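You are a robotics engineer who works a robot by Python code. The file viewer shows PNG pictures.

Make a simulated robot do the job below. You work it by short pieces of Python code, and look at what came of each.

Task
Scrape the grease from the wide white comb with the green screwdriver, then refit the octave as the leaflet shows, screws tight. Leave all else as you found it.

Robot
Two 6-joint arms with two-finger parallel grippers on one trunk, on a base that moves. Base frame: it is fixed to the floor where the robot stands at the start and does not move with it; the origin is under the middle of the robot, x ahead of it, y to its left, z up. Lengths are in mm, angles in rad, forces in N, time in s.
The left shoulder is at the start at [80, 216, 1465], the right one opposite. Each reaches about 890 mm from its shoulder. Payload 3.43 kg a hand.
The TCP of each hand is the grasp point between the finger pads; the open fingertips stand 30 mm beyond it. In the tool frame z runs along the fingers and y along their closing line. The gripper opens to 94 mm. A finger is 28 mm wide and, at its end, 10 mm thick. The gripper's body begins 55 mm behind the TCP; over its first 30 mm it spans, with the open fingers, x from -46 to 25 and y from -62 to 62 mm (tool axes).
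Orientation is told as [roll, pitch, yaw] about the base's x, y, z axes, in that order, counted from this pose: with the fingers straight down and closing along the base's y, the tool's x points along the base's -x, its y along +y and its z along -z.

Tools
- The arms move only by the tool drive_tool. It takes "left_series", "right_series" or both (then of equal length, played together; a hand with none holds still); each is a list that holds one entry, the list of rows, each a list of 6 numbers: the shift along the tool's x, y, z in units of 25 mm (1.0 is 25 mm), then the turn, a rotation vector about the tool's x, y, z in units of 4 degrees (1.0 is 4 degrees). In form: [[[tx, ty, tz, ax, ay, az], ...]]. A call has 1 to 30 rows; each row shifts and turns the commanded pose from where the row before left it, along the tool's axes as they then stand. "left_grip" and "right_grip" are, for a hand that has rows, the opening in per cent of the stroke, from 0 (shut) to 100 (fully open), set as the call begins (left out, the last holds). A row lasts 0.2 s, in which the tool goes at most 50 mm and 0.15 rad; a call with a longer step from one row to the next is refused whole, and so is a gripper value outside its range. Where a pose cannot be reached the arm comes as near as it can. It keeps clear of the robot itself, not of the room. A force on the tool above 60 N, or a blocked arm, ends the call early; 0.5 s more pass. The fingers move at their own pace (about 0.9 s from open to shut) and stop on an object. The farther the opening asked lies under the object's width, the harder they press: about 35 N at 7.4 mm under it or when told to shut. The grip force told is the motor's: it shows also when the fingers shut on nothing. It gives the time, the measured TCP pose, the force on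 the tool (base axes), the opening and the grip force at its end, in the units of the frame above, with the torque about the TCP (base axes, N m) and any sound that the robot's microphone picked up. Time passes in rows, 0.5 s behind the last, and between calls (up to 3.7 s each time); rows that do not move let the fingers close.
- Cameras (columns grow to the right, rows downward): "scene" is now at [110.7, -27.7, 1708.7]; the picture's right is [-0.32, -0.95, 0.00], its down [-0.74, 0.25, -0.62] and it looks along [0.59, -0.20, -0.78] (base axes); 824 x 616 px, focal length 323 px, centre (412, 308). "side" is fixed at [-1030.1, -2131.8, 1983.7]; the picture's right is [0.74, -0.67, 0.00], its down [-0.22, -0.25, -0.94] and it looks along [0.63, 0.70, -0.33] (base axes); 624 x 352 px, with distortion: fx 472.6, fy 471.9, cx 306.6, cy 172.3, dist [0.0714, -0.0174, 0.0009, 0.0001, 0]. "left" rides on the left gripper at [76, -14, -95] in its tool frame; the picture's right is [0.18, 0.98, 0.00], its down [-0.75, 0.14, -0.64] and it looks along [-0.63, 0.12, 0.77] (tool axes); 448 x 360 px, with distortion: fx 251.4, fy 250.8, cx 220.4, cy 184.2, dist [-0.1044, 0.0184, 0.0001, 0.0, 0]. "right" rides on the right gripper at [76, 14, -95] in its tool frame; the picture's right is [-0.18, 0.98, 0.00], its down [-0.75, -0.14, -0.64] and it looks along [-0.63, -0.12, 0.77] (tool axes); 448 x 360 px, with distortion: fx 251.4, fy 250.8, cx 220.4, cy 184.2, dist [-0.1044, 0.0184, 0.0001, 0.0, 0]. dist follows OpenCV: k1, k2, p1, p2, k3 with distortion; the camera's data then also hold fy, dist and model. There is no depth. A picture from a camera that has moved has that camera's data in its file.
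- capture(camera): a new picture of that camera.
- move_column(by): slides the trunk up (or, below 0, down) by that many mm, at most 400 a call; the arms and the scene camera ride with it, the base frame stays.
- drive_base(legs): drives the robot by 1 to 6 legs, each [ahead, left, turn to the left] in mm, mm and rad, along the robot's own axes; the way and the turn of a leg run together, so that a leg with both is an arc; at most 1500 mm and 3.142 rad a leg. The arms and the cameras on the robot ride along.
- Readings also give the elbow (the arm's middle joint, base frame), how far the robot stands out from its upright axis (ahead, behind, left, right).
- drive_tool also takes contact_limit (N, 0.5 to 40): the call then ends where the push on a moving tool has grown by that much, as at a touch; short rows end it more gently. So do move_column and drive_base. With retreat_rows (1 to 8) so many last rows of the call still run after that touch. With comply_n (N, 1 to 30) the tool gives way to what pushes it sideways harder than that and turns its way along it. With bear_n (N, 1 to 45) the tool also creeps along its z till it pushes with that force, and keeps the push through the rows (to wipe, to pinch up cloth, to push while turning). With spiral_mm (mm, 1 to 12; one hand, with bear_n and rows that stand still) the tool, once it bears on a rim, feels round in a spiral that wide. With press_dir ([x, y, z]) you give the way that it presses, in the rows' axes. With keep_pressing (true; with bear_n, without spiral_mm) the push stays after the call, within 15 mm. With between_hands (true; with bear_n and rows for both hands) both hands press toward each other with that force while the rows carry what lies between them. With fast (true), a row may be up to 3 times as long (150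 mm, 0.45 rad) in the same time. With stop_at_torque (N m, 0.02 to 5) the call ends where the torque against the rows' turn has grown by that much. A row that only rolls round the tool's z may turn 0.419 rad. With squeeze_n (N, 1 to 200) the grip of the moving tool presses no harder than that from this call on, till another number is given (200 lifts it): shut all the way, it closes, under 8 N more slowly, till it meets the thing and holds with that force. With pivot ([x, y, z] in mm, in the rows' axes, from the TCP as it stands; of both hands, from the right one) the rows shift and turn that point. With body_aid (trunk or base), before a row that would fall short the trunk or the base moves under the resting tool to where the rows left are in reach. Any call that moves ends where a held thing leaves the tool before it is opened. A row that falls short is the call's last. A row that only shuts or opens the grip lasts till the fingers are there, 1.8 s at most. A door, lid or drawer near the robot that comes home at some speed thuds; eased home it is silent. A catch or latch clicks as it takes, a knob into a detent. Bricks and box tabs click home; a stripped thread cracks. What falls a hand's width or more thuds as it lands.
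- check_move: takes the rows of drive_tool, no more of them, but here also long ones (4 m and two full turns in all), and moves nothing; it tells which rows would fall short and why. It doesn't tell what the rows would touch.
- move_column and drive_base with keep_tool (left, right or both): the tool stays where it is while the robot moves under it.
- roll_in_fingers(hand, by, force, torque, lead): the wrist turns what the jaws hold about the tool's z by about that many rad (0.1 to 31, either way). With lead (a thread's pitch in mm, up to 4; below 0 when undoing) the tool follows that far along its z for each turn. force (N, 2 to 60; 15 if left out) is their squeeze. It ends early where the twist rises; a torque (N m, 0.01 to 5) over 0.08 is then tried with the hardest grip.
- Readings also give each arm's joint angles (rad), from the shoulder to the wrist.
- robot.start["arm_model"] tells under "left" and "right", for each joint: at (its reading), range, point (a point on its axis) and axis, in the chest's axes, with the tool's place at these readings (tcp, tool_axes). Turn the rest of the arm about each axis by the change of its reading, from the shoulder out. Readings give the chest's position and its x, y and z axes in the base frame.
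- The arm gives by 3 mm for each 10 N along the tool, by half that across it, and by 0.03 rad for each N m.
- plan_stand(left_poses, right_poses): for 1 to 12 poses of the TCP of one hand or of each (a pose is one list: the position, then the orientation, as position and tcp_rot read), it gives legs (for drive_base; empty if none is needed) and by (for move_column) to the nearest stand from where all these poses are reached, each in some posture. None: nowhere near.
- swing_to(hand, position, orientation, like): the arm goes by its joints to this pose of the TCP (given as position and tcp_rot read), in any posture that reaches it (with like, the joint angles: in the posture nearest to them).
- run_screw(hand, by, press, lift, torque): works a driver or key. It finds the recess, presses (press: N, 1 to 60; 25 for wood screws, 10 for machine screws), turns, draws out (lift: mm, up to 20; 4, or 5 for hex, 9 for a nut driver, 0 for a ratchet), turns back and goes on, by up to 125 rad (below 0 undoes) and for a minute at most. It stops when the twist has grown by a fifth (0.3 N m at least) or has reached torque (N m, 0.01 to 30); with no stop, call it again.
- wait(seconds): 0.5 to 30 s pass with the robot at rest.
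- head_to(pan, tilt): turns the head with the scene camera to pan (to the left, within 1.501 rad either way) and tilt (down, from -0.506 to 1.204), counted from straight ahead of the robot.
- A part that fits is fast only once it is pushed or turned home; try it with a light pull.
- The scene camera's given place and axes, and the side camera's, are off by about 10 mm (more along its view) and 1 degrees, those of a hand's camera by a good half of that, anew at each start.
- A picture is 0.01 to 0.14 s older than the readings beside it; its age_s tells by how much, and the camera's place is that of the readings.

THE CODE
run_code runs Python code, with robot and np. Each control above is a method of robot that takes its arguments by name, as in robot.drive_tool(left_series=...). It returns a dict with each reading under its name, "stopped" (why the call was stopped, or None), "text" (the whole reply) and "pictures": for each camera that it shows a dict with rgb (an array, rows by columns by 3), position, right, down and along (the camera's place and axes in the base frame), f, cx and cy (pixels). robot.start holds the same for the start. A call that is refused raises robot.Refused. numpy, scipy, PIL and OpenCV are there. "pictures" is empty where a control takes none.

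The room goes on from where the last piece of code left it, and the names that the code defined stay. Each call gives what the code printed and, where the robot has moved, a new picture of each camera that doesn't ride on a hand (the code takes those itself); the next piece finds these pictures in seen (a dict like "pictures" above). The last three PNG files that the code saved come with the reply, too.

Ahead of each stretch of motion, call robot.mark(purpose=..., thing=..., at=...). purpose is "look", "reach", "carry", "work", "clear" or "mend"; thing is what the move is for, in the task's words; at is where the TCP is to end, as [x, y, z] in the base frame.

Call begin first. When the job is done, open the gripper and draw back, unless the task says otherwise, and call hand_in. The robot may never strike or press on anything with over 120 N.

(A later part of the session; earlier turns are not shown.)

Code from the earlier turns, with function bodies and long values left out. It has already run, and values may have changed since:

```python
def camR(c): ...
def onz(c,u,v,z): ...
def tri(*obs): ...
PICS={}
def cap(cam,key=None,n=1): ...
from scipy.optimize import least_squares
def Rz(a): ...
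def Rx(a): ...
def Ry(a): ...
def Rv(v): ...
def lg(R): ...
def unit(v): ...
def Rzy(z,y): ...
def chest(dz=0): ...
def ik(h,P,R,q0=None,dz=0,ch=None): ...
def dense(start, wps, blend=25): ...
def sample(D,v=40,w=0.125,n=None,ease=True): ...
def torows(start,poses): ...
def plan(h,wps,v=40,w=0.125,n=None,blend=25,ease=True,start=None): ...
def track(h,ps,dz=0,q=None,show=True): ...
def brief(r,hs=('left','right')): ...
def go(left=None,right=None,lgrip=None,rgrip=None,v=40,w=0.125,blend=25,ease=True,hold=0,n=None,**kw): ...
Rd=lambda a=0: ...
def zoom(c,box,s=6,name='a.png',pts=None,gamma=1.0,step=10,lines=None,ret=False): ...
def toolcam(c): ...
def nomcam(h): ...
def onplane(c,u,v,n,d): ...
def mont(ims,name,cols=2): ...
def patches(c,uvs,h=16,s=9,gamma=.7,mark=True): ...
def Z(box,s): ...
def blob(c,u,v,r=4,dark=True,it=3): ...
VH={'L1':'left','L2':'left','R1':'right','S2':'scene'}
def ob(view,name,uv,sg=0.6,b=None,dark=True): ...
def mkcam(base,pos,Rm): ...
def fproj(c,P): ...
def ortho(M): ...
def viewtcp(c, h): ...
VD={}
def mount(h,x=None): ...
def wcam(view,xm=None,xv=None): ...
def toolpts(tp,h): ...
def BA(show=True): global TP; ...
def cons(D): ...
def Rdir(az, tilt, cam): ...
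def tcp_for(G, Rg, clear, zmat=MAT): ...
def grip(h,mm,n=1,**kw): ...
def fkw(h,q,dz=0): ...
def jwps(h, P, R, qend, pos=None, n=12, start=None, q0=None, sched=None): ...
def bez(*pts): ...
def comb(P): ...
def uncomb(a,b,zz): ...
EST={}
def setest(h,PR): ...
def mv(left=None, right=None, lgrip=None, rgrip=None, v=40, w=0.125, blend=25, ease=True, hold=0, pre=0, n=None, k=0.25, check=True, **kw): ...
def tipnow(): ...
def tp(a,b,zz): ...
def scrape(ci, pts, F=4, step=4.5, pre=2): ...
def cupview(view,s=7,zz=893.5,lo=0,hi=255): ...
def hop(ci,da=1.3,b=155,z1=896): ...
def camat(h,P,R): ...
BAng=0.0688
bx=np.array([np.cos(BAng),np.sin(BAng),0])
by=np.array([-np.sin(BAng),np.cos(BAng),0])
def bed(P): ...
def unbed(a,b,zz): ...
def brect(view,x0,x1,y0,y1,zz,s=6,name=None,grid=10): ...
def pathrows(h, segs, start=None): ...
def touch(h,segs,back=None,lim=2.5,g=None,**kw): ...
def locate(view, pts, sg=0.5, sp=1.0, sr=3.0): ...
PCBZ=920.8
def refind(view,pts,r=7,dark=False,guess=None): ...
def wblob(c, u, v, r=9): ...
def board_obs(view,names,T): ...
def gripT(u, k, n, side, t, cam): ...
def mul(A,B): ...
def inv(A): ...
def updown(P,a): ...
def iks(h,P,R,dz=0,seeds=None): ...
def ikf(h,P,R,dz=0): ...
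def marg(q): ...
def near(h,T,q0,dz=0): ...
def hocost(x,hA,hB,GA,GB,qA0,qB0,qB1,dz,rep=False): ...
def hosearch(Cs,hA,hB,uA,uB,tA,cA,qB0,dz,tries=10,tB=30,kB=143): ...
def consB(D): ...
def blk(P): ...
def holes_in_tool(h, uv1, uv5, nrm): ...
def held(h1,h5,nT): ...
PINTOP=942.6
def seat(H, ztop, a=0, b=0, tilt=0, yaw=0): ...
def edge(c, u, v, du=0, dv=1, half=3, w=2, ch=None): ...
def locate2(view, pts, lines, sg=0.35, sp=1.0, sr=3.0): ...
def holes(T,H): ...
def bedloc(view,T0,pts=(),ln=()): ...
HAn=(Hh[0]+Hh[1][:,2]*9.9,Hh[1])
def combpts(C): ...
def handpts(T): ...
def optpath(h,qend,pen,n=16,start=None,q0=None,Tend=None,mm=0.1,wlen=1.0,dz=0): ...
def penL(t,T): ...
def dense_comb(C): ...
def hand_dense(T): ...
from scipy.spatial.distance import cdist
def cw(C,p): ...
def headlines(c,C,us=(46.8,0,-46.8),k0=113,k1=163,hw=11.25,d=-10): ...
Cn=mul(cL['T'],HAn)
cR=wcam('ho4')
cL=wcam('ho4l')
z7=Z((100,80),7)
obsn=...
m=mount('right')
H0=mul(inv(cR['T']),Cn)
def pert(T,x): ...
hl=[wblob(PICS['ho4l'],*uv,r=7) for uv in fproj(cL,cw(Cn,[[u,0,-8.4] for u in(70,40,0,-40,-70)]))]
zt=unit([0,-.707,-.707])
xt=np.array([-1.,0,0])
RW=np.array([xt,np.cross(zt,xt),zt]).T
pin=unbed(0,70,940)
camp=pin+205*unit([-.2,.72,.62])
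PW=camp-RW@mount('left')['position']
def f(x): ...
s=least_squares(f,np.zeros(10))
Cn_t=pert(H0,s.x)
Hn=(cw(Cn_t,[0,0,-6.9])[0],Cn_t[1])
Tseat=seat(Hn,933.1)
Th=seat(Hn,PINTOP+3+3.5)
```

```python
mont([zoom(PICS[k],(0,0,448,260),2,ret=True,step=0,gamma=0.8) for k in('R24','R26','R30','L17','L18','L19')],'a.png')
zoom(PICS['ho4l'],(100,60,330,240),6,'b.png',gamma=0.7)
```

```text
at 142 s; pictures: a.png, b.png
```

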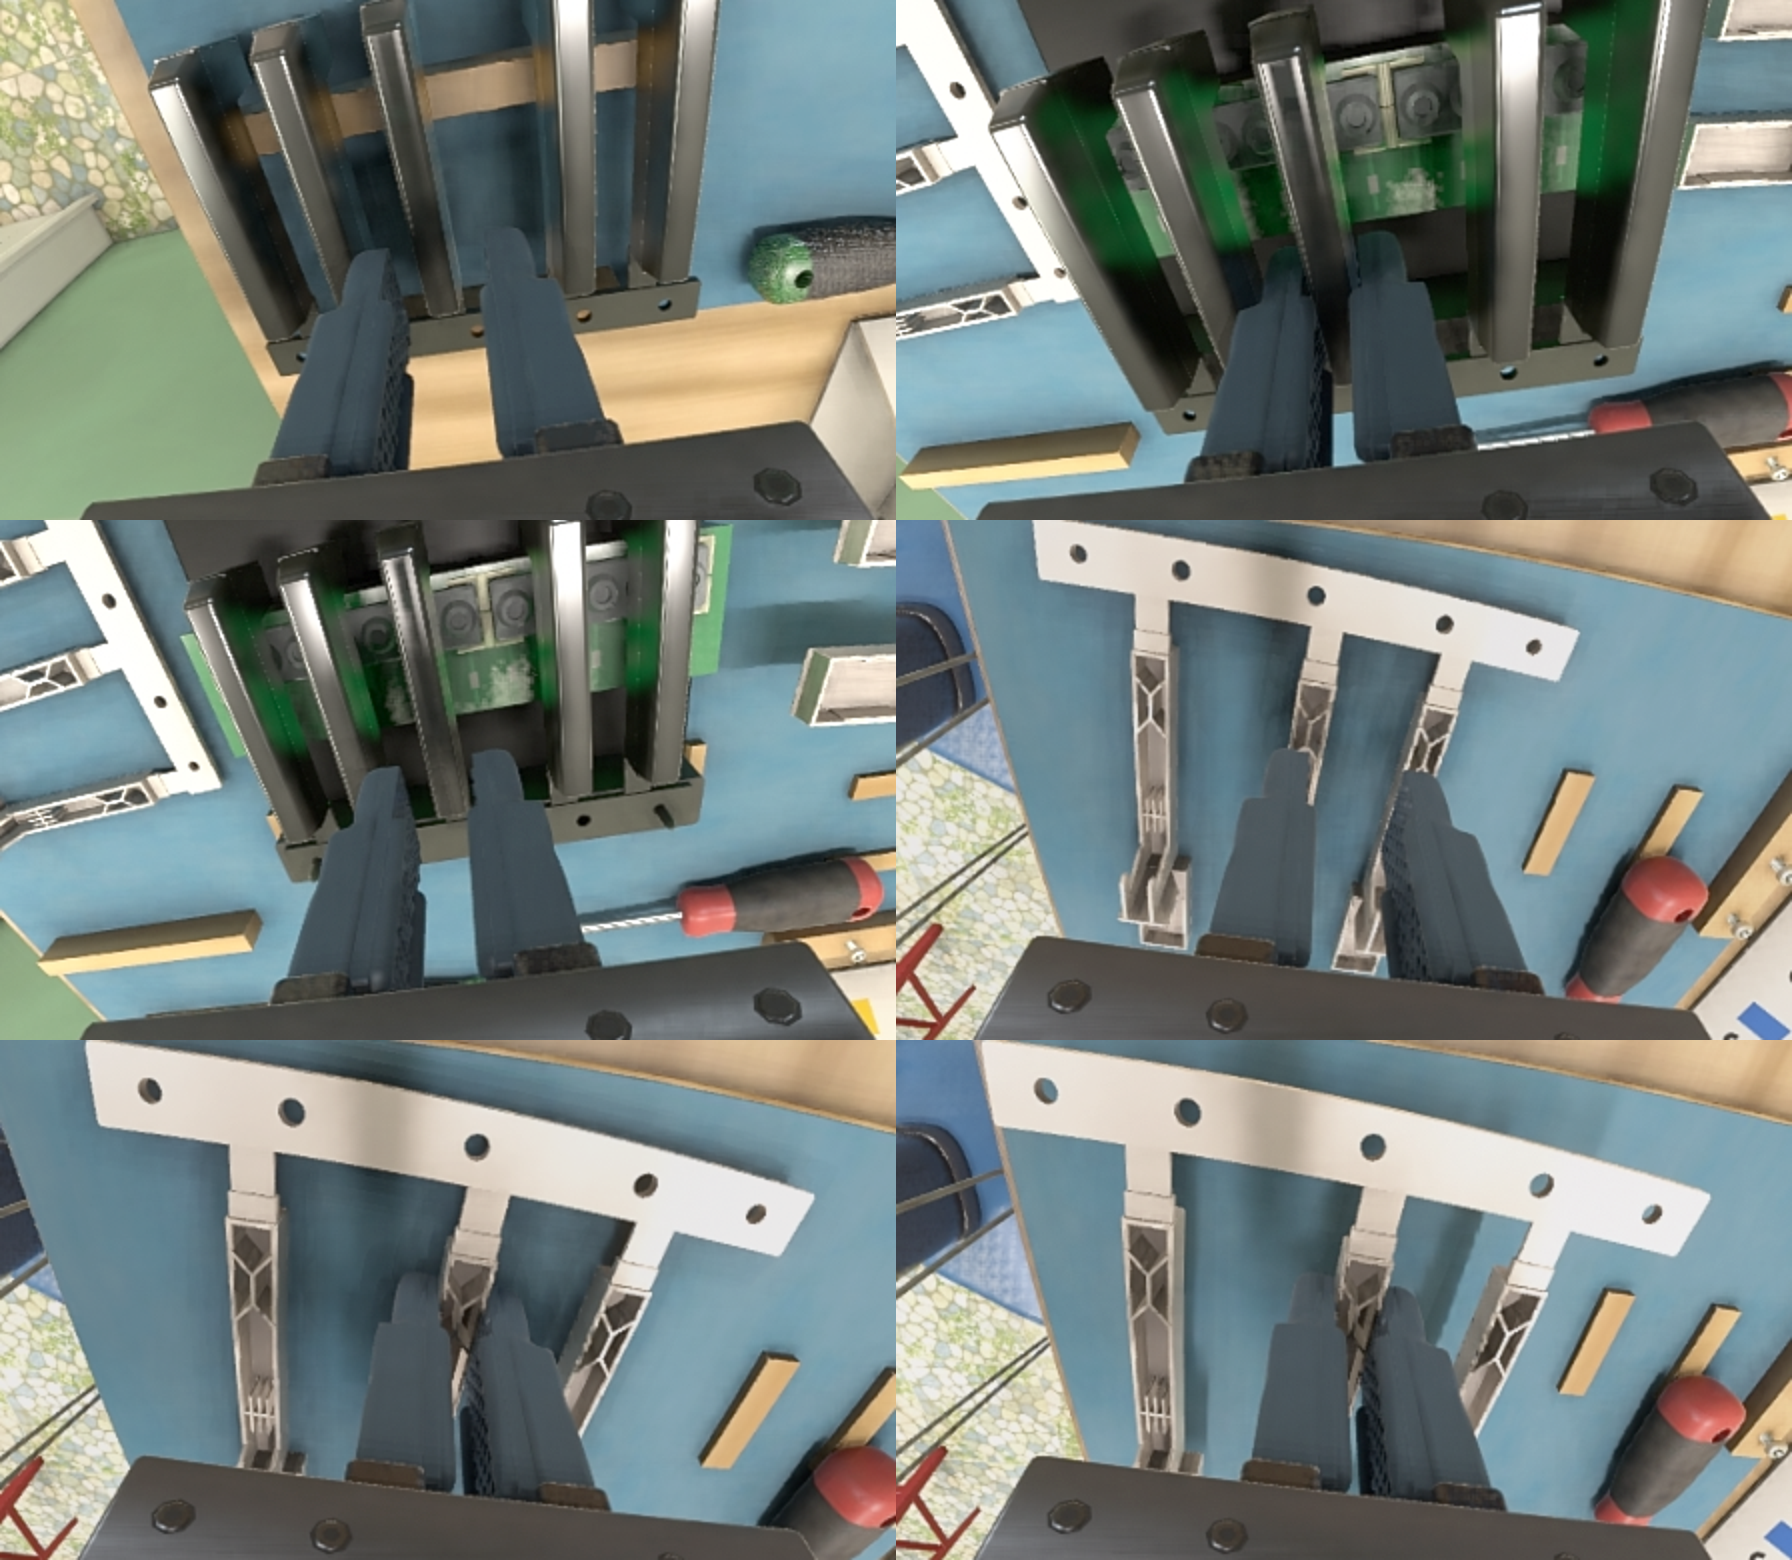

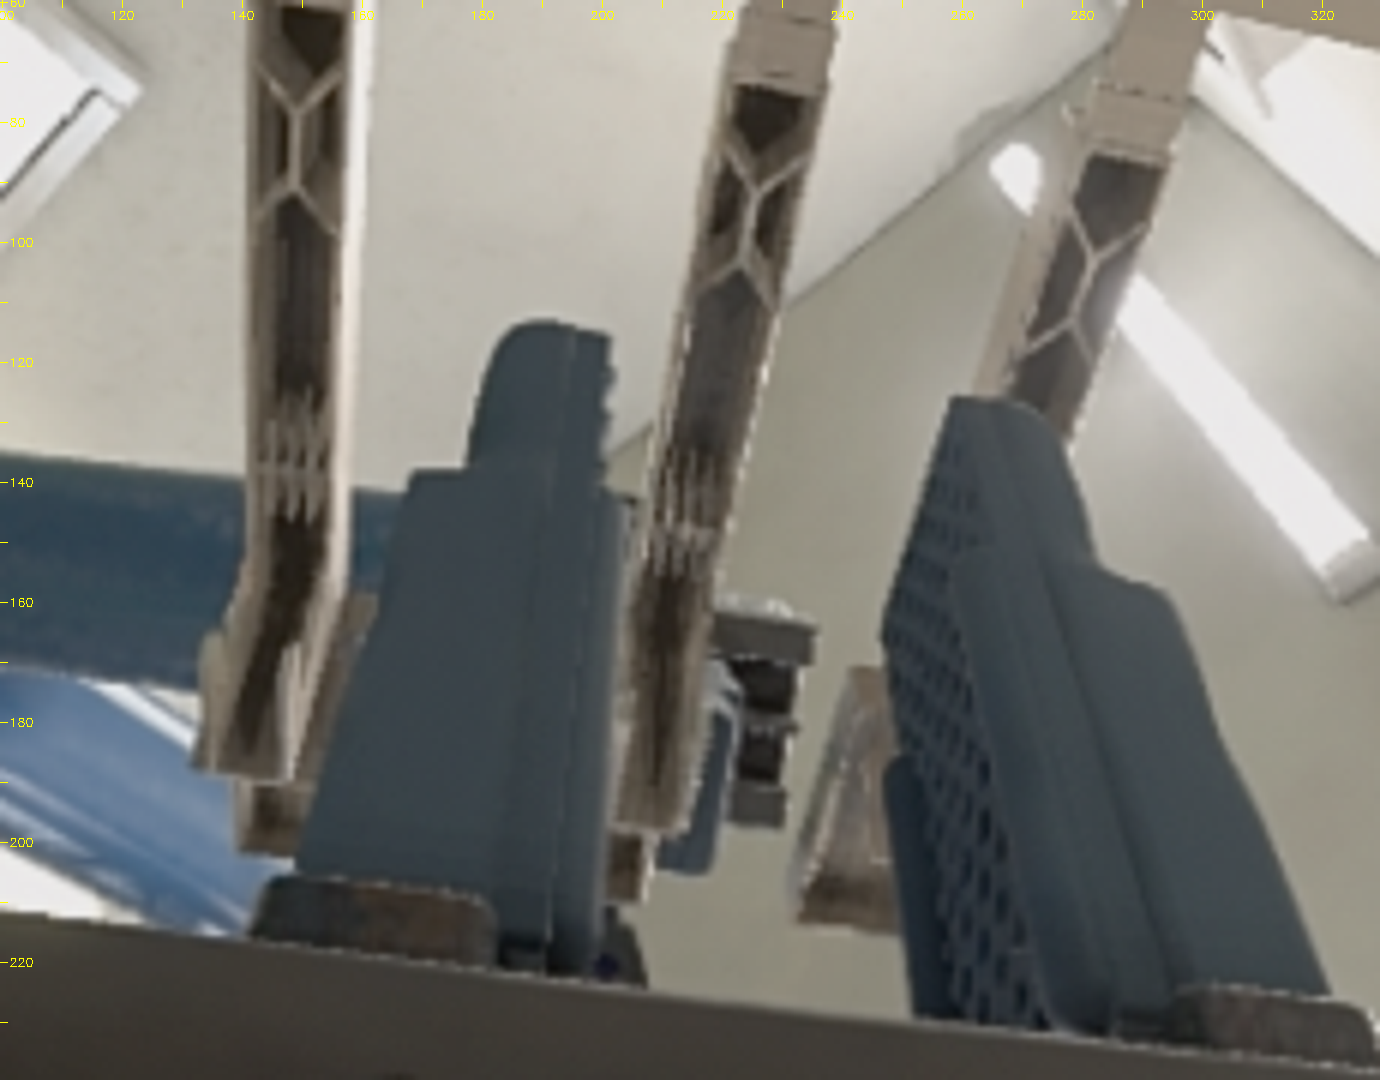

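```python
def camin(view,C):
    c=wcam(view);Ci=inv(C);return mkcam(c,Ci[0]+Ci[1]@c['position'],Ci[1]@camR(c))
C1=mul(wcam('ho1l')['T'],HAn);C4=mul(wcam('ho4')['T'],Cn_t)
a1=camin('ho1',C1);a4=camin('ho4',C4);l4=camin('ho4l',C4)
print(tri((a1,182.5,99.0),(a4,171.4,123.5)))
z6=Z((100,60),6)
for p in[(195,765),(290,778)]:
    print(tri((a4,171.4,123.5),(l4,*z6(*p))))
mont([brect(k,-190,30,-110,110,925,s=4,grid=20) for k in('R18','R19','L16','R21')],'a.png')
```

```text
(array([-35.93, 122.83, -34.83]), [0.2, 0.2])
(array([-47.48,  94.85, -58.97]), [3.1, 3.1])
(array([-40.74, 111.12, -44.61]), [1.0, 1.0])
Traceback (most recent call last):
  File "code103", line 10, in <module>
    mont([brect(k,-190,30,-110,110,925,s=4,grid=20) for k in('R18','R19','L16','R21')],'a.png')
          ~~~~~^^^^^^^^^^^^^^^^^^^^^^^^^^^^^^^^^^^^
  File "code49", line 8, in brect
    def brect(view,x0,x1,y0,y1,zz,s=6,name=None,grid=10): return rect(wcam(view),x0,x1,y0,y1,zz,s,name,grid,BAng,PT['H2'][:2])
                                                                      ~~~~^^^^^^
  File "code18", line 55, in wcam
    c=PICS[view];h=VH[view];xm=MOUNT[h] if xm is None else xm;xv=VD.get(view,np.zeros(6)) if xv is None else xv
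                   ~~^^^^^^
KeyError: 'R18'
at 142 s; pictures: none, as the robot has not moved
```

```python
print(VH)
for k in PICS:
    if k not in VH: VH[k]={'L':'left','R':'right','S':'scene'}[k[0]]
mont([zoom(PICS[k],(0,0,448,260),2,ret=True,step=0,gamma=0.6) for k in('R15','R16','R18','L8','L16','R20')],'a.png')
```

```text
{'L1': 'left', 'L2': 'left', 'R1': 'right', 'S2': 'scene', 'S3': 'scene', 'R2': 'right', 'S4': 'scene', 'R3': 'right', 'R4': 'right', 'R5': 'right', 'R6': 'right', 'L4': 'left', 'L5': 'left', 'R7': 'right', 'R8': 'right', 'S5': 'scene', 'S6': 'scene', 'R9': 'right', 'S7': 'scene', 'R10': 'right', 'S8': 'scene', 'R11': 'right', 'S9': 'scene', 'R12': 'right', 'S10': 'scene', 'S11': 'scene', 'R13': 'right', 'S12': 'scene', 'R14': 'right', 'R15': 'right', 'L7': 'left', 'R16': 'right', 'R17': 'right', 'L8': 'left', 'L9': 'left', 'L10': 'left', 'L11': 'left', 'L12': 'left', 'L13': 'left', 'L14': 'left', 'L15': 'left', 'R20': 'right', 'L16': 'left', 'S13': 'scene', 'R21': 'right', 'R22': 'right', 'R23': 'right', 'R24': 'right', 'R25': 'right', 'R26': 'right', 'R27': 'right', 'R28': 'right', 'L17': 'left', 'L18': 'left', 'L19': 'left', 'R30': 'right', 'ho1': 'right', 'ho1l': 'left', 'ho2': 'right', 'ho2l': 'left', 'ho3': 'right', 'ho4': 'right', 'ho4l': 'left'}
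at 142 s; pictures: a.png
```

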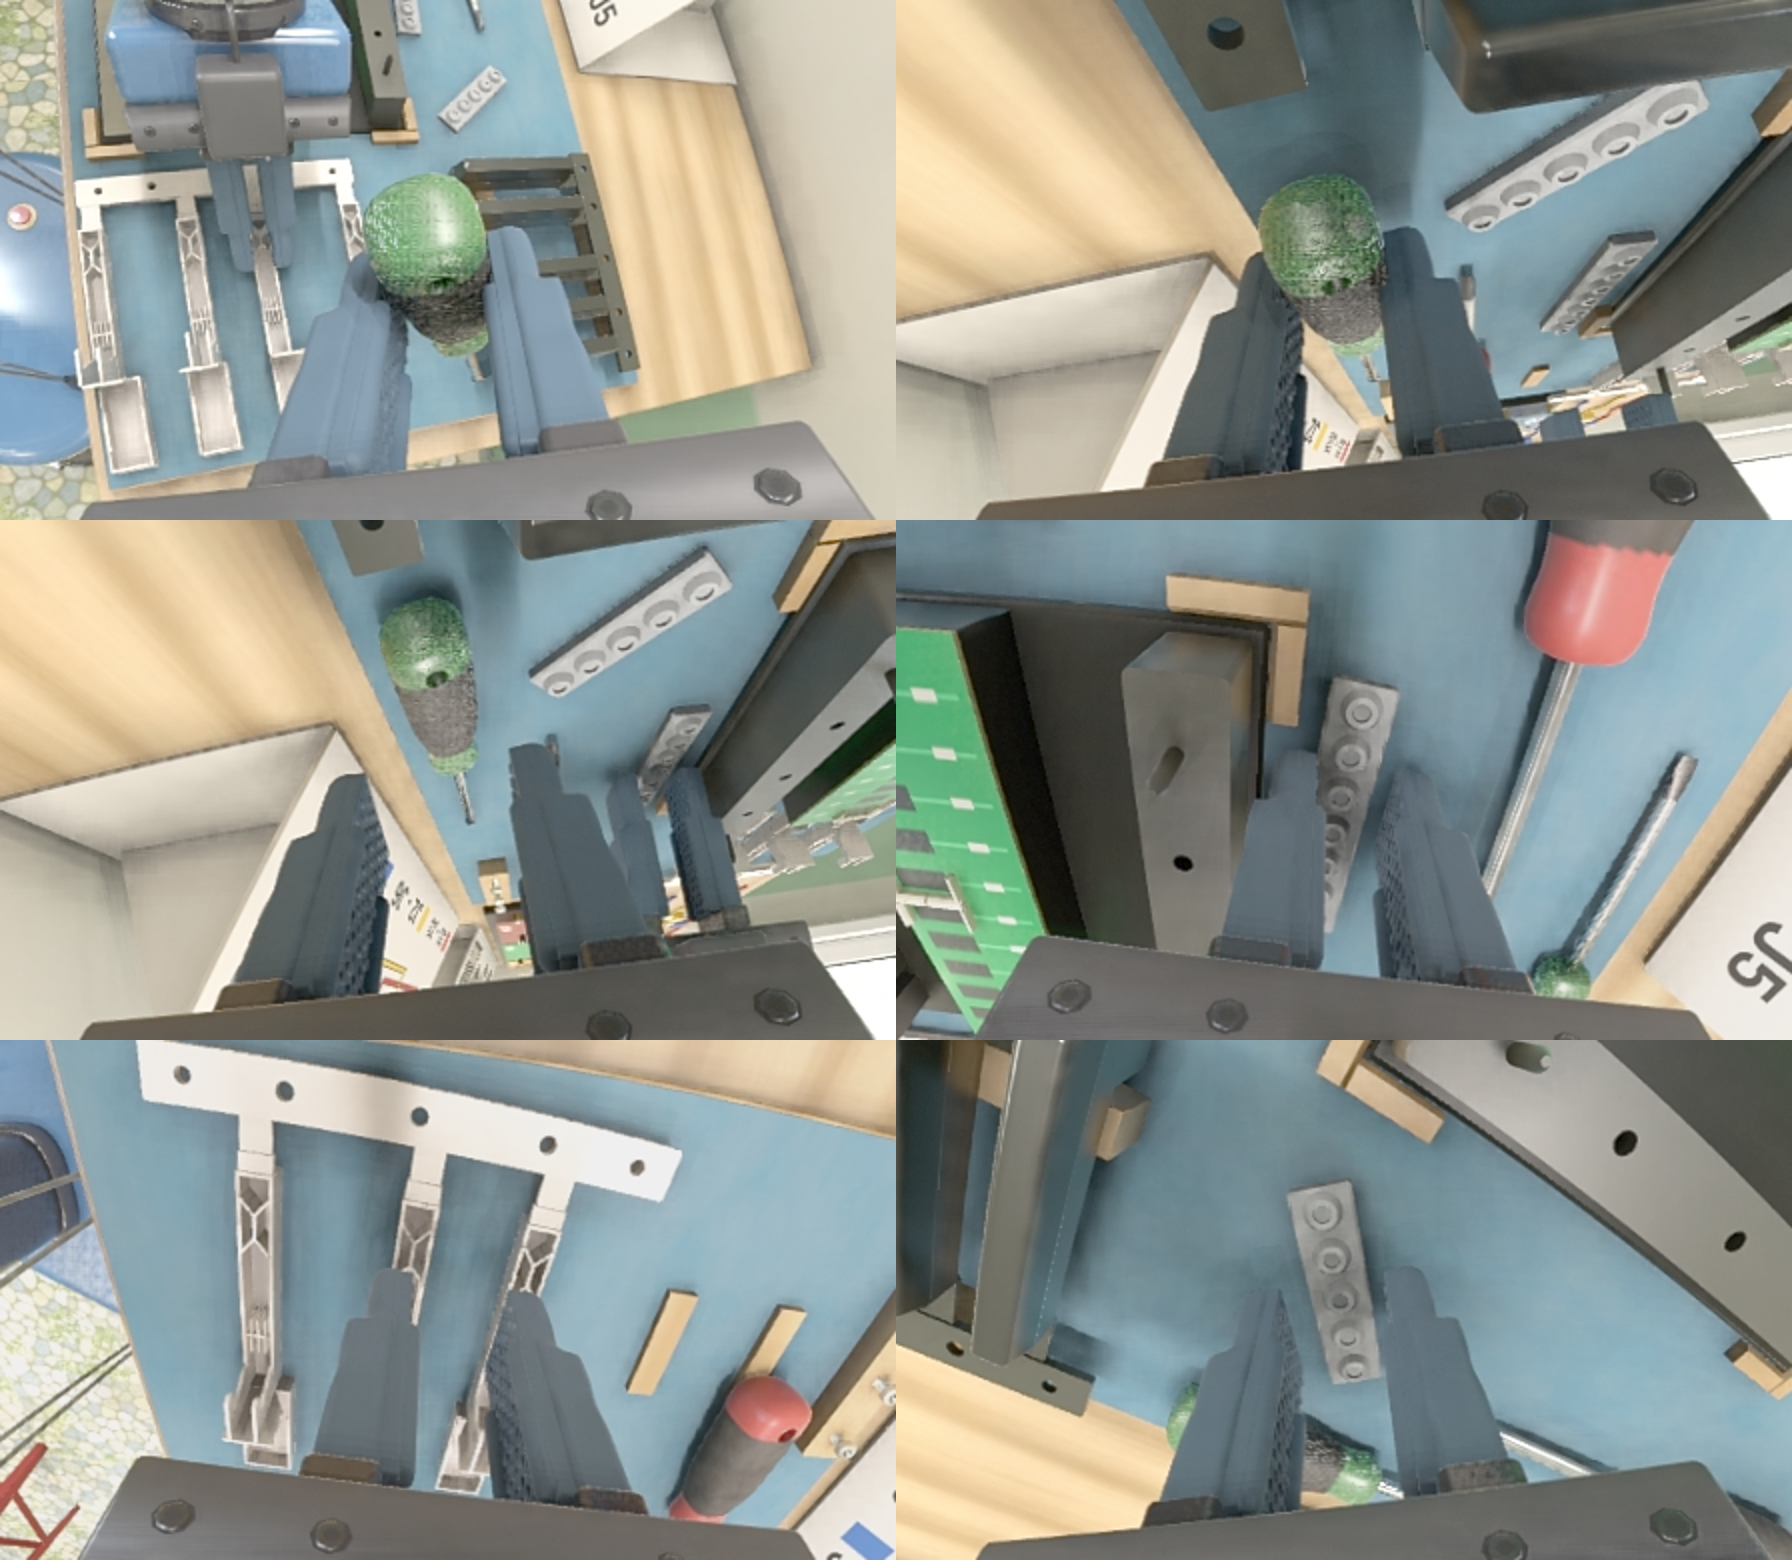

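```python
def combpts(C): return np.array([C[0]+C[1]@[u,k,n] for u in(-82,82) for k,n in((-8,-10),(163,-10),(122,-36),(100,-36))])
Th1=seat(Hn,986);qh=near('right',Th1,None);print(Th1[0],qh)
def penR(t,T):
    cp=combpts(mul(T,Cn_t));return np.maximum(0,min(956+150*(1-t),990)-cp[:,2])
wr,Qr=optpath('right',qh,penR,Tend=Th1,n=14)
camp=unbed(0,70,940)+205*unit([-.3,.70,.65]);PW=camp-RW@mount('left')['position'];qw=near('left',(PW,RW),None);print(PW,qw,fproj(camat('left',PW,RW),[unbed(0,b,940) for b in(70,0,-70)]))
N=18
rr,pr_=plan('right',wr,n=N,start=EST['right'])
def penL(t,T):
    i=min(N-1,int(round(t*N))-1);hd=hand_dense(T)
    d=min(cdist(dense_comb(mul(pr_[j],Cn_t)),hd).min() for j in range(max(0,i-2),i+1))
    return np.r_[np.maximum(0,min(30+100*t,50)-d),np.maximum(0,960-hd[:,2].min())]
wl,Ql=optpath('left',qw,penL,Tend=(PW,RW),n=N)
rl,pl_=plan('left',wl,n=N,start=EST['left'])
track('left',pl_);track('right',pr_)
for a,b in zip(pl_,pr_):
    print(np.round(a[0]),np.round(b[0]),'%.0f %.0f'%(cdist(dense_comb(mul(b,Cn_t)),hand_dense(a)).min(),cdist(hand_dense(a),hand_dense(b)).min()),'zmin L %.0f comb %.0f xmax %.0f'%(hand_dense(a)[:,2].min(),combpts(mul(b,Cn_t))[:,2].min(),hand_dense(a)[:,0].max()))
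print(np.abs(np.array(rl)).max(0),np.abs(np.array(rr)).max(0),np.linalg.norm(np.array(rl)[:,3:],axis=1).max()*4/57.3)
```

```text
[ 685.93 -215.55 1015.26] [-0.67 -0.14  0.    2.06 -0.32 -1.5   0.62]
[848.64 -47.95 991.11] [ 0.11  0.49  0.    1.06  0.78 -1.67 -0.14] [[193.15  77.61]
 [143.2   57.38]
 [108.33  43.78]]
left rows 18 ik err 0.0 margin 0.09 dq 0.16 q [ 0.11  0.49  0.    1.06  0.78 -1.67 -0.14]
right rows 18 ik err 0.0 margin 0.32 dq 0.07 q [-0.67 -0.14  0.    2.06 -0.32 -1.5   0.62]
[ 750.   34. 1087.] [ 682.  -80. 1172.] 64 110 zmin L 973 comb 1001 xmax 830
[ 755.   35. 1082.] [ 683.  -88. 1165.] 67 116 zmin L 969 comb 998 xmax 823
[ 761.   35. 1078.] [ 683.  -96. 1158.] 70 120 zmin L 967 comb 995 xmax 816
[ 767.   36. 1074.] [ 683. -104. 1152.] 74 122 zmin L 968 comb 993 xmax 811
[ 774.   35. 1069.] [ 683. -113. 1145.] 77 124 zmin L 968 comb 993 xmax 813
[ 780.   35. 1065.] [ 684. -120. 1138.] 78 127 zmin L 971 comb 992 xmax 820
[ 786.   34. 1060.] [ 684. -128. 1131.] 79 131 zmin L 976 comb 993 xmax 826
[ 792.   33. 1056.] [ 684. -136. 1124.] 77 135 zmin L 977 comb 995 xmax 833
[ 797.   32. 1052.] [ 684. -143. 1116.] 77 140 zmin L 979 comb 997 xmax 843
[ 801.   31. 1048.] [ 684. -151. 1109.] 80 146 zmin L 983 comb 999 xmax 852
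[ 806.   29. 1043.] [ 684. -158. 1101.] 84 152 zmin L 989 comb 1002 xmax 860
[ 811.   26. 1038.] [ 685. -166. 1092.] 88 158 zmin L 995 comb 999 xmax 868
[ 818.   21. 1031.] [ 685. -174. 1082.] 85 164 zmin L 996 comb 995 xmax 875
[ 825.   11. 1024.] [ 685. -183. 1070.] 80 169 zmin L 985 comb 990 xmax 882
[ 833.   -3. 1015.] [ 686. -193. 1056.] 71 170 zmin L 974 comb 982 xmax 889
[ 841.  -22. 1004.] [ 686. -203. 1038.] 53 164 zmin L 962 comb 971 xmax 893
[847. -40. 995.] [ 686. -212. 1022.] 38 152 zmin L 953 comb 961 xmax 894
[849. -48. 991.] [ 686. -216. 1015.] 32 145 zmin L 949 comb 957 xmax 895
[0.28 0.2  0.87 0.24 1.2  1.95] [0.3  0.52 0.57 0.74 0.52 0.98] 0.14857078045891306
at 142 s; pictures: none, as the robot has not moved
```

```python
wl[-1]=(PW+[0,4,3],RW);wl[-2]=(wl[-2][0]+[0,2,1.5],wl[-2][1])
robot.mark(purpose='carry',thing='narrow white comb',at=[float(x) for x in Th1[0]])
r=mv(left=wl,right=wr,n=19,hold=1)
c=cap('right','n1',4);VH['n1']='right';c2=cap('left','n1l',4);VH['n1l']='left'
mont([zoom(c,(0,0,448,260),2,ret=True,step=20,gamma=0.7),zoom(c2,(0,0,448,260),2,ret=True,step=20,gamma=0.7)],'a.png')
```

```text
left P [849.2, -44.3, 994.5] rot [-0.785, 0.002, -0.002] F [0.3, -1.1, 0.3] M [-0.01, 0.03, -0.01] gap 30.4 grip 0.0 q [0.112, 0.503, 0.0, 1.051, 0.773, -1.684, -0.138]
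right P [685.0, -217.0, 1014.6] rot [0.0, -0.525, 0.071] F [0.8, 0.0, -0.3] M [-0.01, 0.06, 0.02] gap 21.6 grip 34.6 q [-0.663, -0.14, 0.0, 2.063, -0.311, -1.496, 0.611]
t 146.5 chest [270.0, -211.6, 1482.0] stopped None ["left joints allow a turn about the tool's z of: [2.793, -3.142]", "right joints allow a turn about the tool's z of: [2.269, -3.491]"]
 miss left [ 0.56 -0.35  0.39] [ 0.02  0.11 -0.11]
 miss right [-0.93 -1.45 -0.66] [ 0.11 -0.06  0.24]
at 147 s; pictures: scene, side, a.png
```

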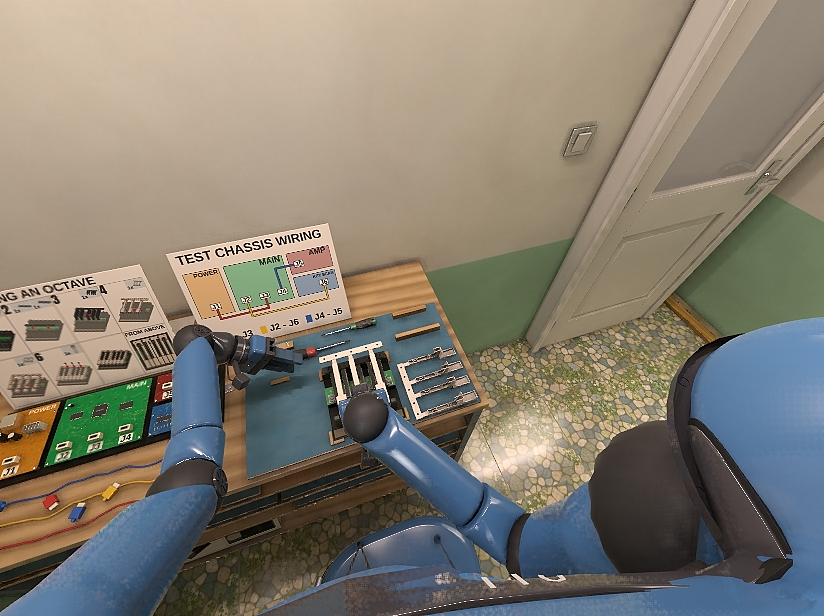

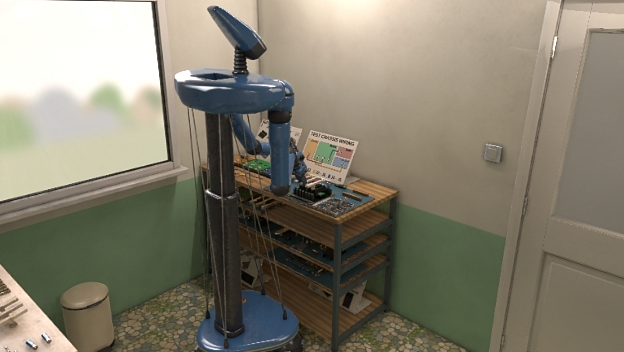

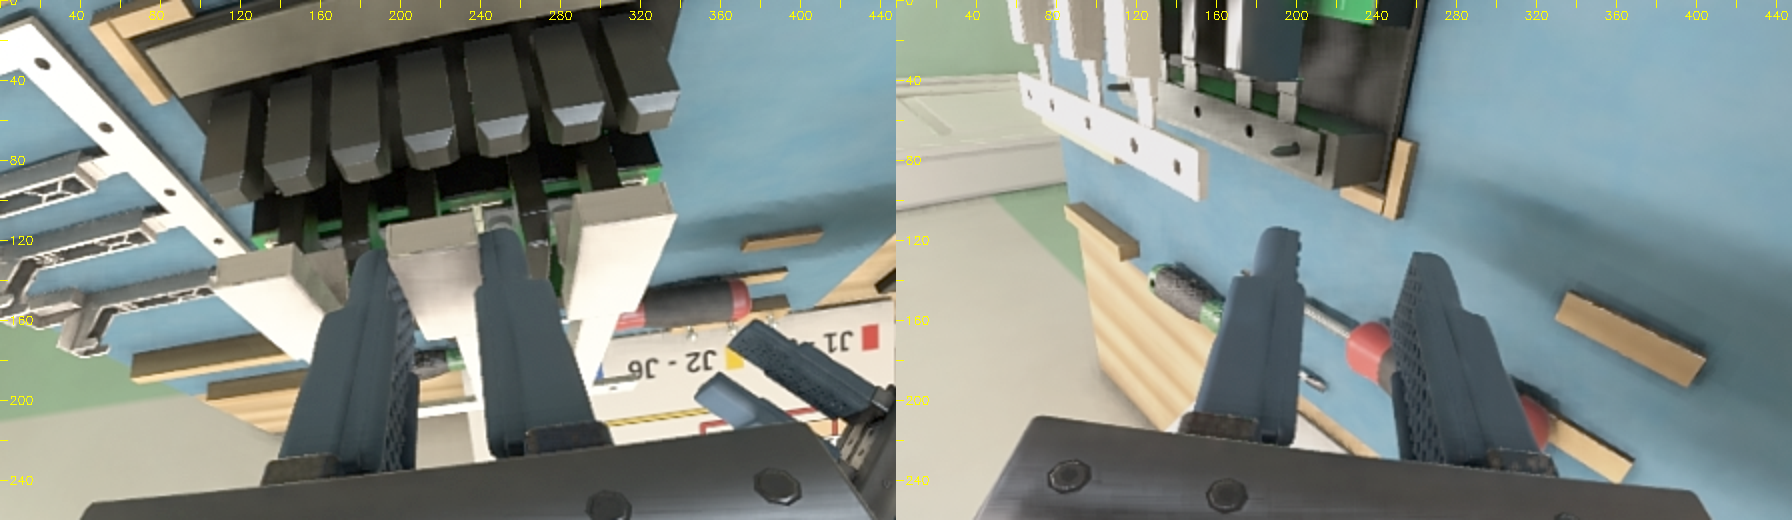

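```python
cL=wcam('n1l');cR=wcam('n1');Sp=mul(cR['T'],Hn)
print('spine by reading',[bed(p) for p in cw(Sp,[[70,0,0],[0,0,0],[-70,0,0]])])
pts=np.r_[fproj(cL,cw(Sp,[[u,0,0] for u in(70,40,0,-40,-70)])),fproj(cL,[unbed(0,b,930.1) for b in(70,40,0,-40,-70)]),fproj(cL,[unbed(0,b,PINTOP) for b in(70,-70)])]
zoom(PICS['n1l'],(50,20,250,110),9,'a.png',pts=pts,gamma=1.3)
```

```text
spine by reading [array([ -0.6 ,  70.07, 984.86]), array([ -0.21,   0.07, 984.73]), array([  0.19, -69.93, 984.6 ])]
at 147 s; pictures: a.png
```

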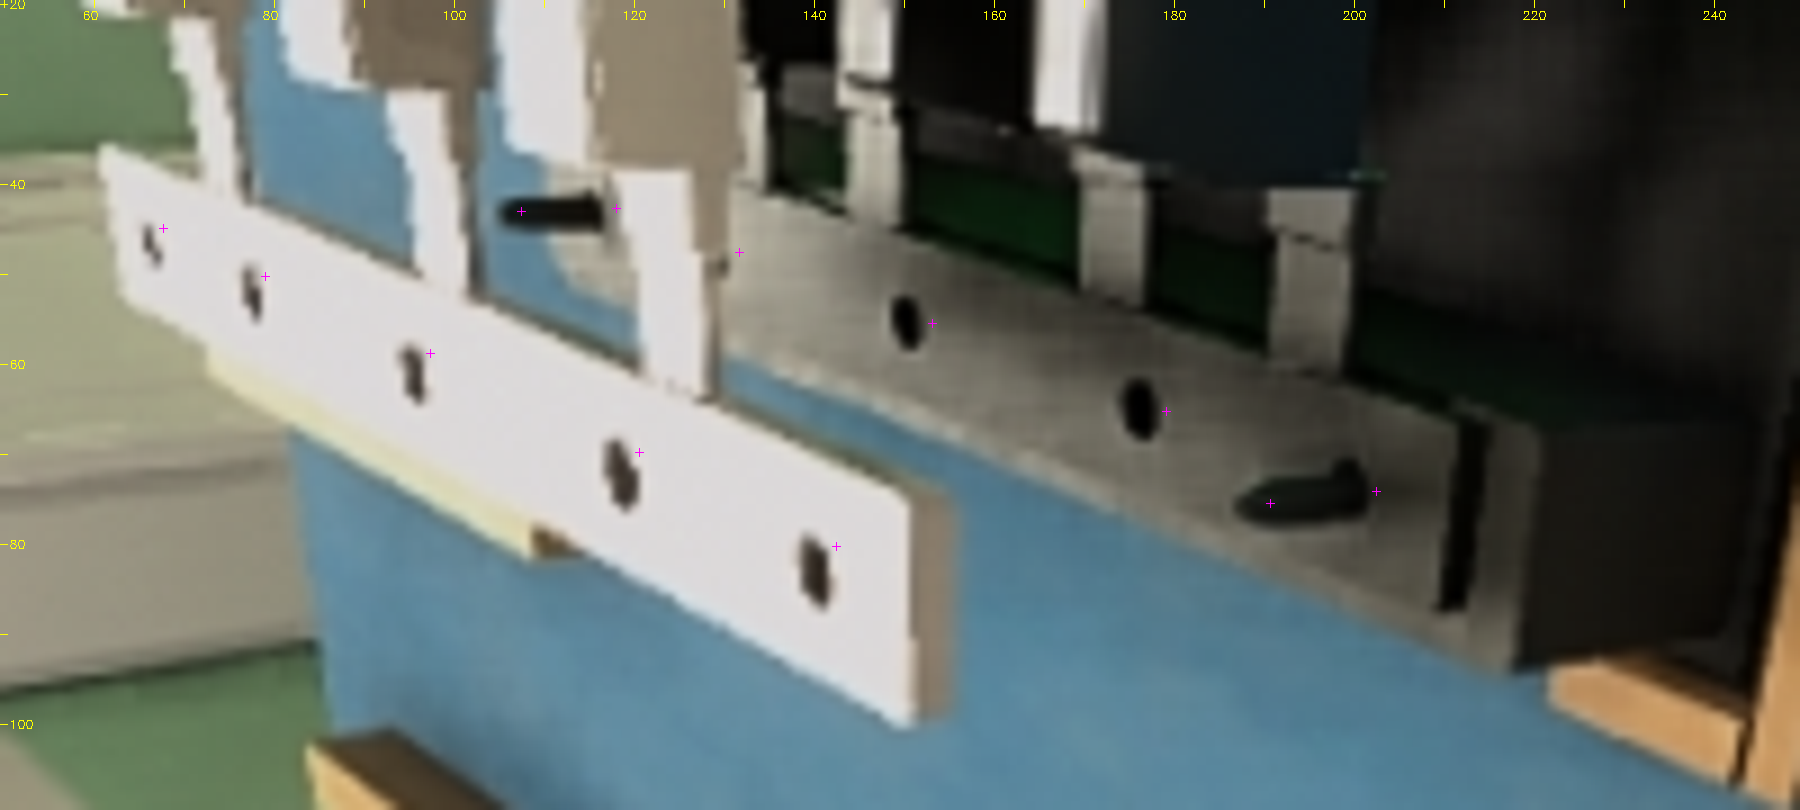

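```python
z9=Z((50,20),9)
def fitspine(view,holes_uv,Sp0,pins,bh,sz=1.0,sb=0.7,zs=930.1,show=True):
    # joint fit: view's pose, black-spine offset, carried spine's pose
    def parts(x):
        c=wcam(view,None,x[:6]);S=(Sp0[0]+x[6]*bx+x[7]*by+[0,0,x[8]],Rv(np.array([0,0,x[9]/1000]))@Rv(bx*x[10]/1000)@Sp0[1]);return c,S
    def f(x):
        c,S=parts(x);r=[x[:3]/1.5,x[3:6]/8,x[6:11]/[3,sb,sz,8,5],x[11:14]/[.4,.4,.4]]
        for p,uv,sg in pins: r.append((fproj(c,p)[0]-uv)/sg)
        for b,uv in bh: r.append((fproj(c,unbed(x[11]+x[12]*b/70,b+x[13],zs))[0]-uv)/0.3)
        for u,uv in holes_uv: r.append((fproj(c,cw(S,[u,0,0]))[0]-uv)/0.3)
        return np.concatenate(r)
    s=least_squares(f,np.zeros(14));c,S=parts(s.x);VD[view]=s.x[:6]
    if show: print('x',s.x,'\nres',np.round(s.fun[14:],1),'\nsd',np.sqrt(np.diag(np.linalg.inv(s.jac.T@s.jac)))[6:11]);print([bed(p) for p in cw(S,[[70,0,0],[0,0,0],[-70,0,0]])])
    return S
hu=[(u,blob(PICS['n1l'],*z9(*p),4)) for u,p in zip((-70,-40,0,40,70),[(152,245),(252,292),(413,374),(621,475),(815,572)])]
print(hu,[z9(*p) for p in [(152,245),(252,292),(413,374),(621,475),(815,572)]])
hu=[(u,z9(*p)) for u,p in zip((-70,-40,0,40,70),[(152,245),(252,292),(413,374),(621,475),(815,572)])]
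pins=[(unbed(0,70,PINTOP),z9(1243,505),np.array([.7,.3])),(unbed(0,-70,PINTOP),z9(505,213),np.array([.7,.3])),(unbed(0,-70,931),z9(596,212),np.array([.7,.3])),(unbed(0,70,934),z9(1315,499),np.array([3,.3]))]
bh=[(0,z9(906,323)),(40,z9(1140,410))]
S1=fitspine('n1l',hu,Sp,pins,bh)
mont([brect('n1',-170,-90,-100,100,933,s=8,grid=10)],'a.png',cols=1)
zoom(PICS['n1'],(90,10,350,150),7,'b.png',gamma=0.6,pts=fproj(cR,[unbed(a,b+d,933) for a in(-133,-146) for b in np.arange(-3,4)*23.4 for d in(-6.5,6.5)]))
```

```text
[(-70, (66.38120986703925, 46.7837107137366)), (-40, (77.51386071848236, 52.249492904791836)), (0, (95.48464912382416, 61.111403508881)), (40, (118.597968833694, 72.44102025511003)), (70, (140.0663599787929, 83.05014376277437))] [(66.44444444444444, 46.77777777777778), (77.55555555555556, 52.0), (95.44444444444444, 61.111111111111114), (118.55555555555556, 72.33333333333334), (140.11111111111111, 83.11111111111111)]
x [-0.6   1.52 -1.5   0.99  0.79  0.01  1.48  0.19 -0.57 -2.05  0.72 -0.17 -0.06 -0.35] 
res [-0.   0.3 -0.6  0.3 -0.9 -0.4  0.1 -0.5  0.9  0.1  0.1  0.2 -0.5 -0.3 -0.   0.6  0.7 -0.3 -0.1  0.  -0.3 -0.1] 
sd [0.41 0.65 0.44 2.73 3.59]
[array([  1.02,  70.26, 984.34]), array([  1.28,   0.26, 984.16]), array([  1.53, -69.74, 983.98])]
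at 147 s; pictures: a.png, b.png
```

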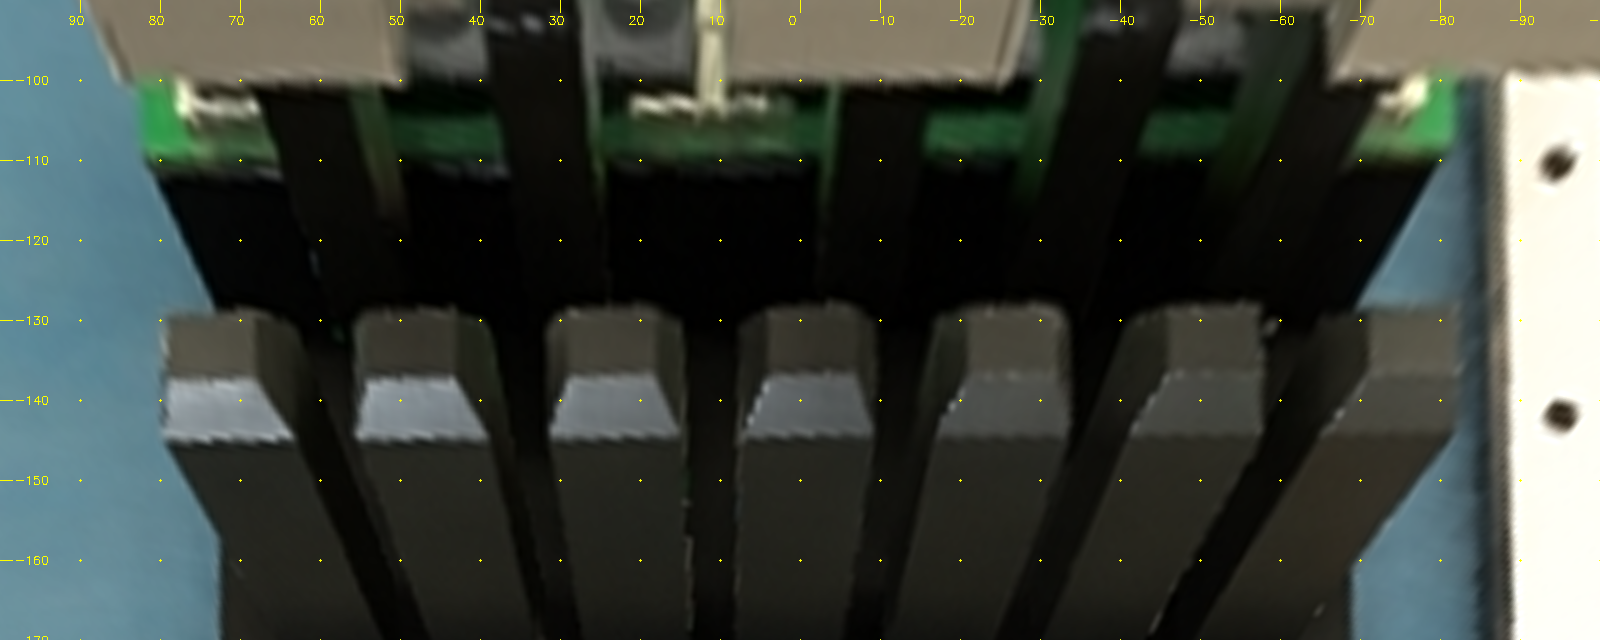

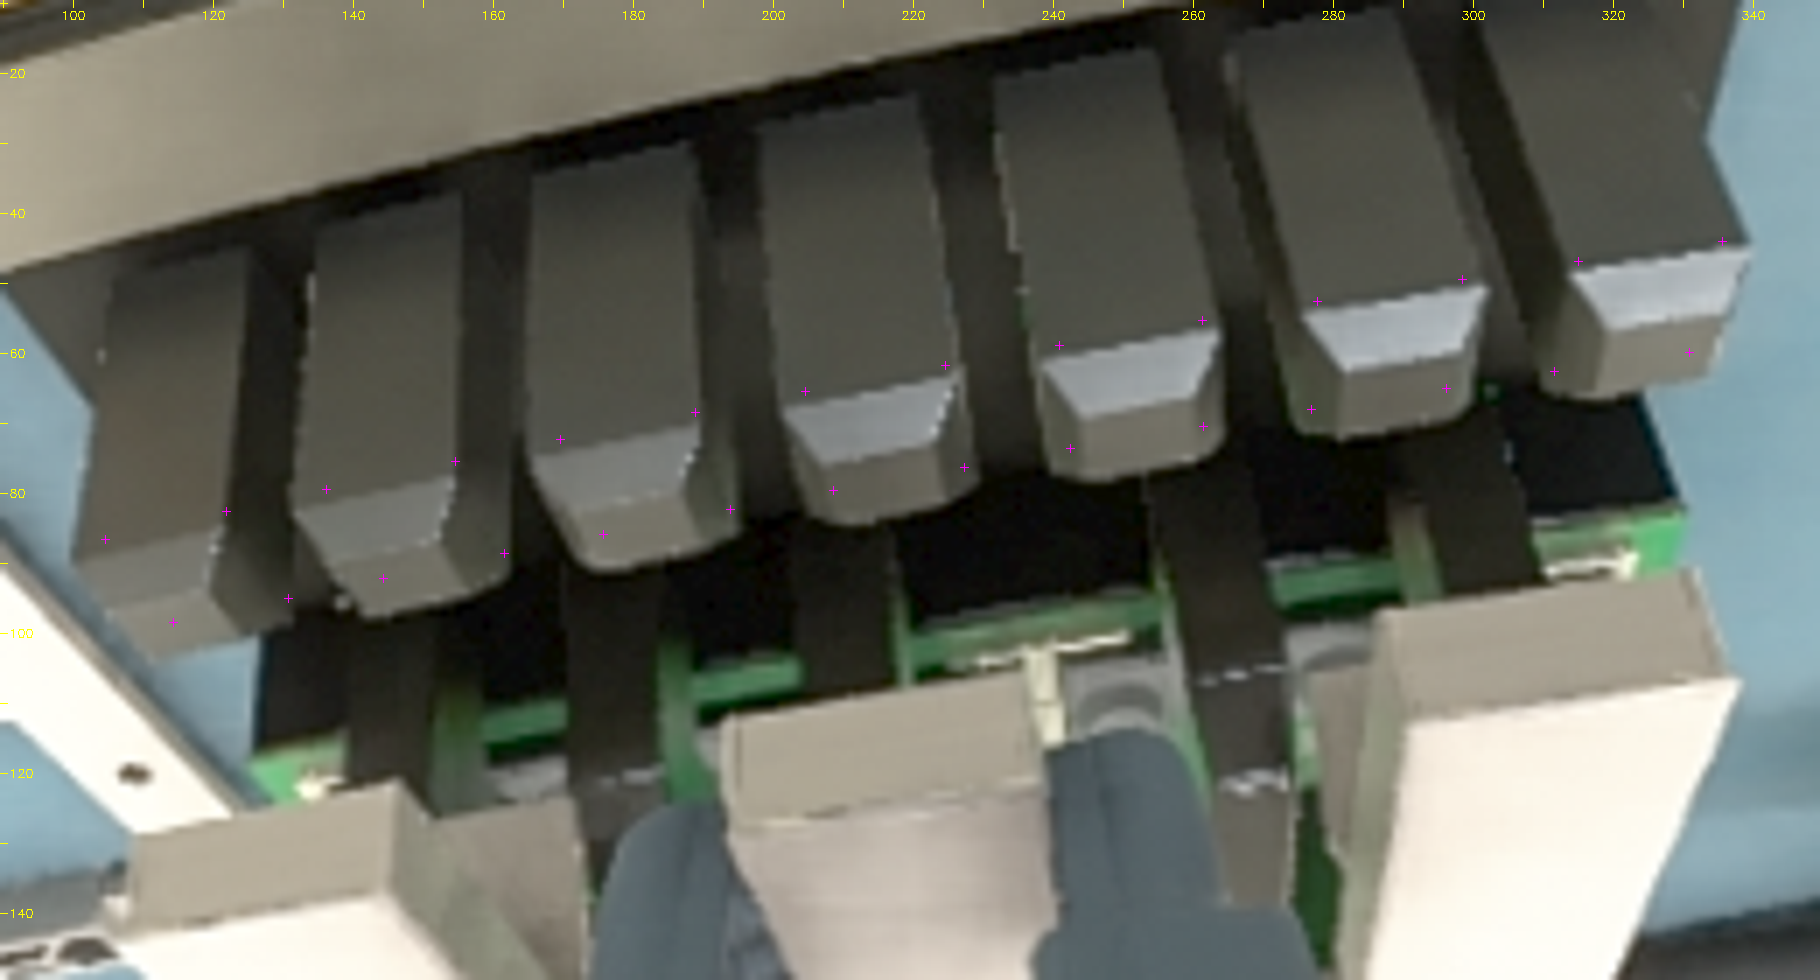

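```python
z7=Z((90,10),7)
low=[((75,565),(222,533)),((295,513),(452,478)),((532,460),(697,425)),((783,408),(962,370)),((1042,365),(1217,327)),((1305,315),(1483,285)),((1572,272),(1748,247))]
top=[((100,612),(208,585)),((335,560),(440,538)),((575,510),(683,488)),((820,462),(935,440)),((1082,418),(1195,396)),((1343,370),(1462,350)),((1610,330),(1727,312))]
def f(x):
    c=wcam('n1',None,np.r_[by*x[0],0,0,0]+np.r_[0,0,0,Rv(np.array([0,0,BAng]))@np.array([x[7],0,x[8]])]);r=[]
    for L,(a,z,hw) in((low,x[1:4]),(top,x[4:7])):
        for i,pp in enumerate(L):
            for s_,p in zip((-1,1),pp): r+=list(fproj(c,unbed(a,(i-3)*23.4+s_*hw,z))[0]-z7(*p))
    return np.r_[np.array(r)/0.4,x[7:]/3]
s=least_squares(f,[0,-146,933,7,-138,936,5,0,0]);print(s.x,np.round(s.fun*0.4,1))
print('pcb front corners',[bed(onz(wcam('n1'),*z7(*p),PCBZ)) for p in((250,755),(1685,508))])
print('black fronts', [bed(onz(wcam('n1'),*z7(*p),950)) for p in((575,783),(660,772),(1195,680),(1285,668))])
```

```text
[   0.21 -148.09  936.88    7.85 -145.38  941.29    5.24    3.8    -1.94] [-0.5 -0.3 -0.2 -0.7  0.2 -0.3  0.3 -0.2  0.3 -0.   0.5  0.1  0.   0.2 -0.9  0.9 -0.1 -0.6  0.2  0.4  0.1  0.   0.2  0.2 -0.   0.2  0.2  0.   1.
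 -0.1 -0.2  0.5 -0.3  0.2 -0.3  0.1 -0.5  0.1 -0.1  0.1  0.2 -0.   0.1  0.1 -0.4 -0.5  0.3 -0.3  0.  -0.   0.   0.2 -0.2 -0.2  0.  -0.1  0.5 -0.3]
pcb front corners [array([-94.86, -88.92, 920.8 ]), array([-95.6,  88.4, 920.8])]
black fronts [array([-116.24,  -38.66,  950.  ]), array([-115.56,  -29.61,  950.  ]), array([-116.11,   26.31,  950.  ]), array([-115.79,   35.44,  950.  ])]
at 147 s; pictures: none, as the robot has not moved
```

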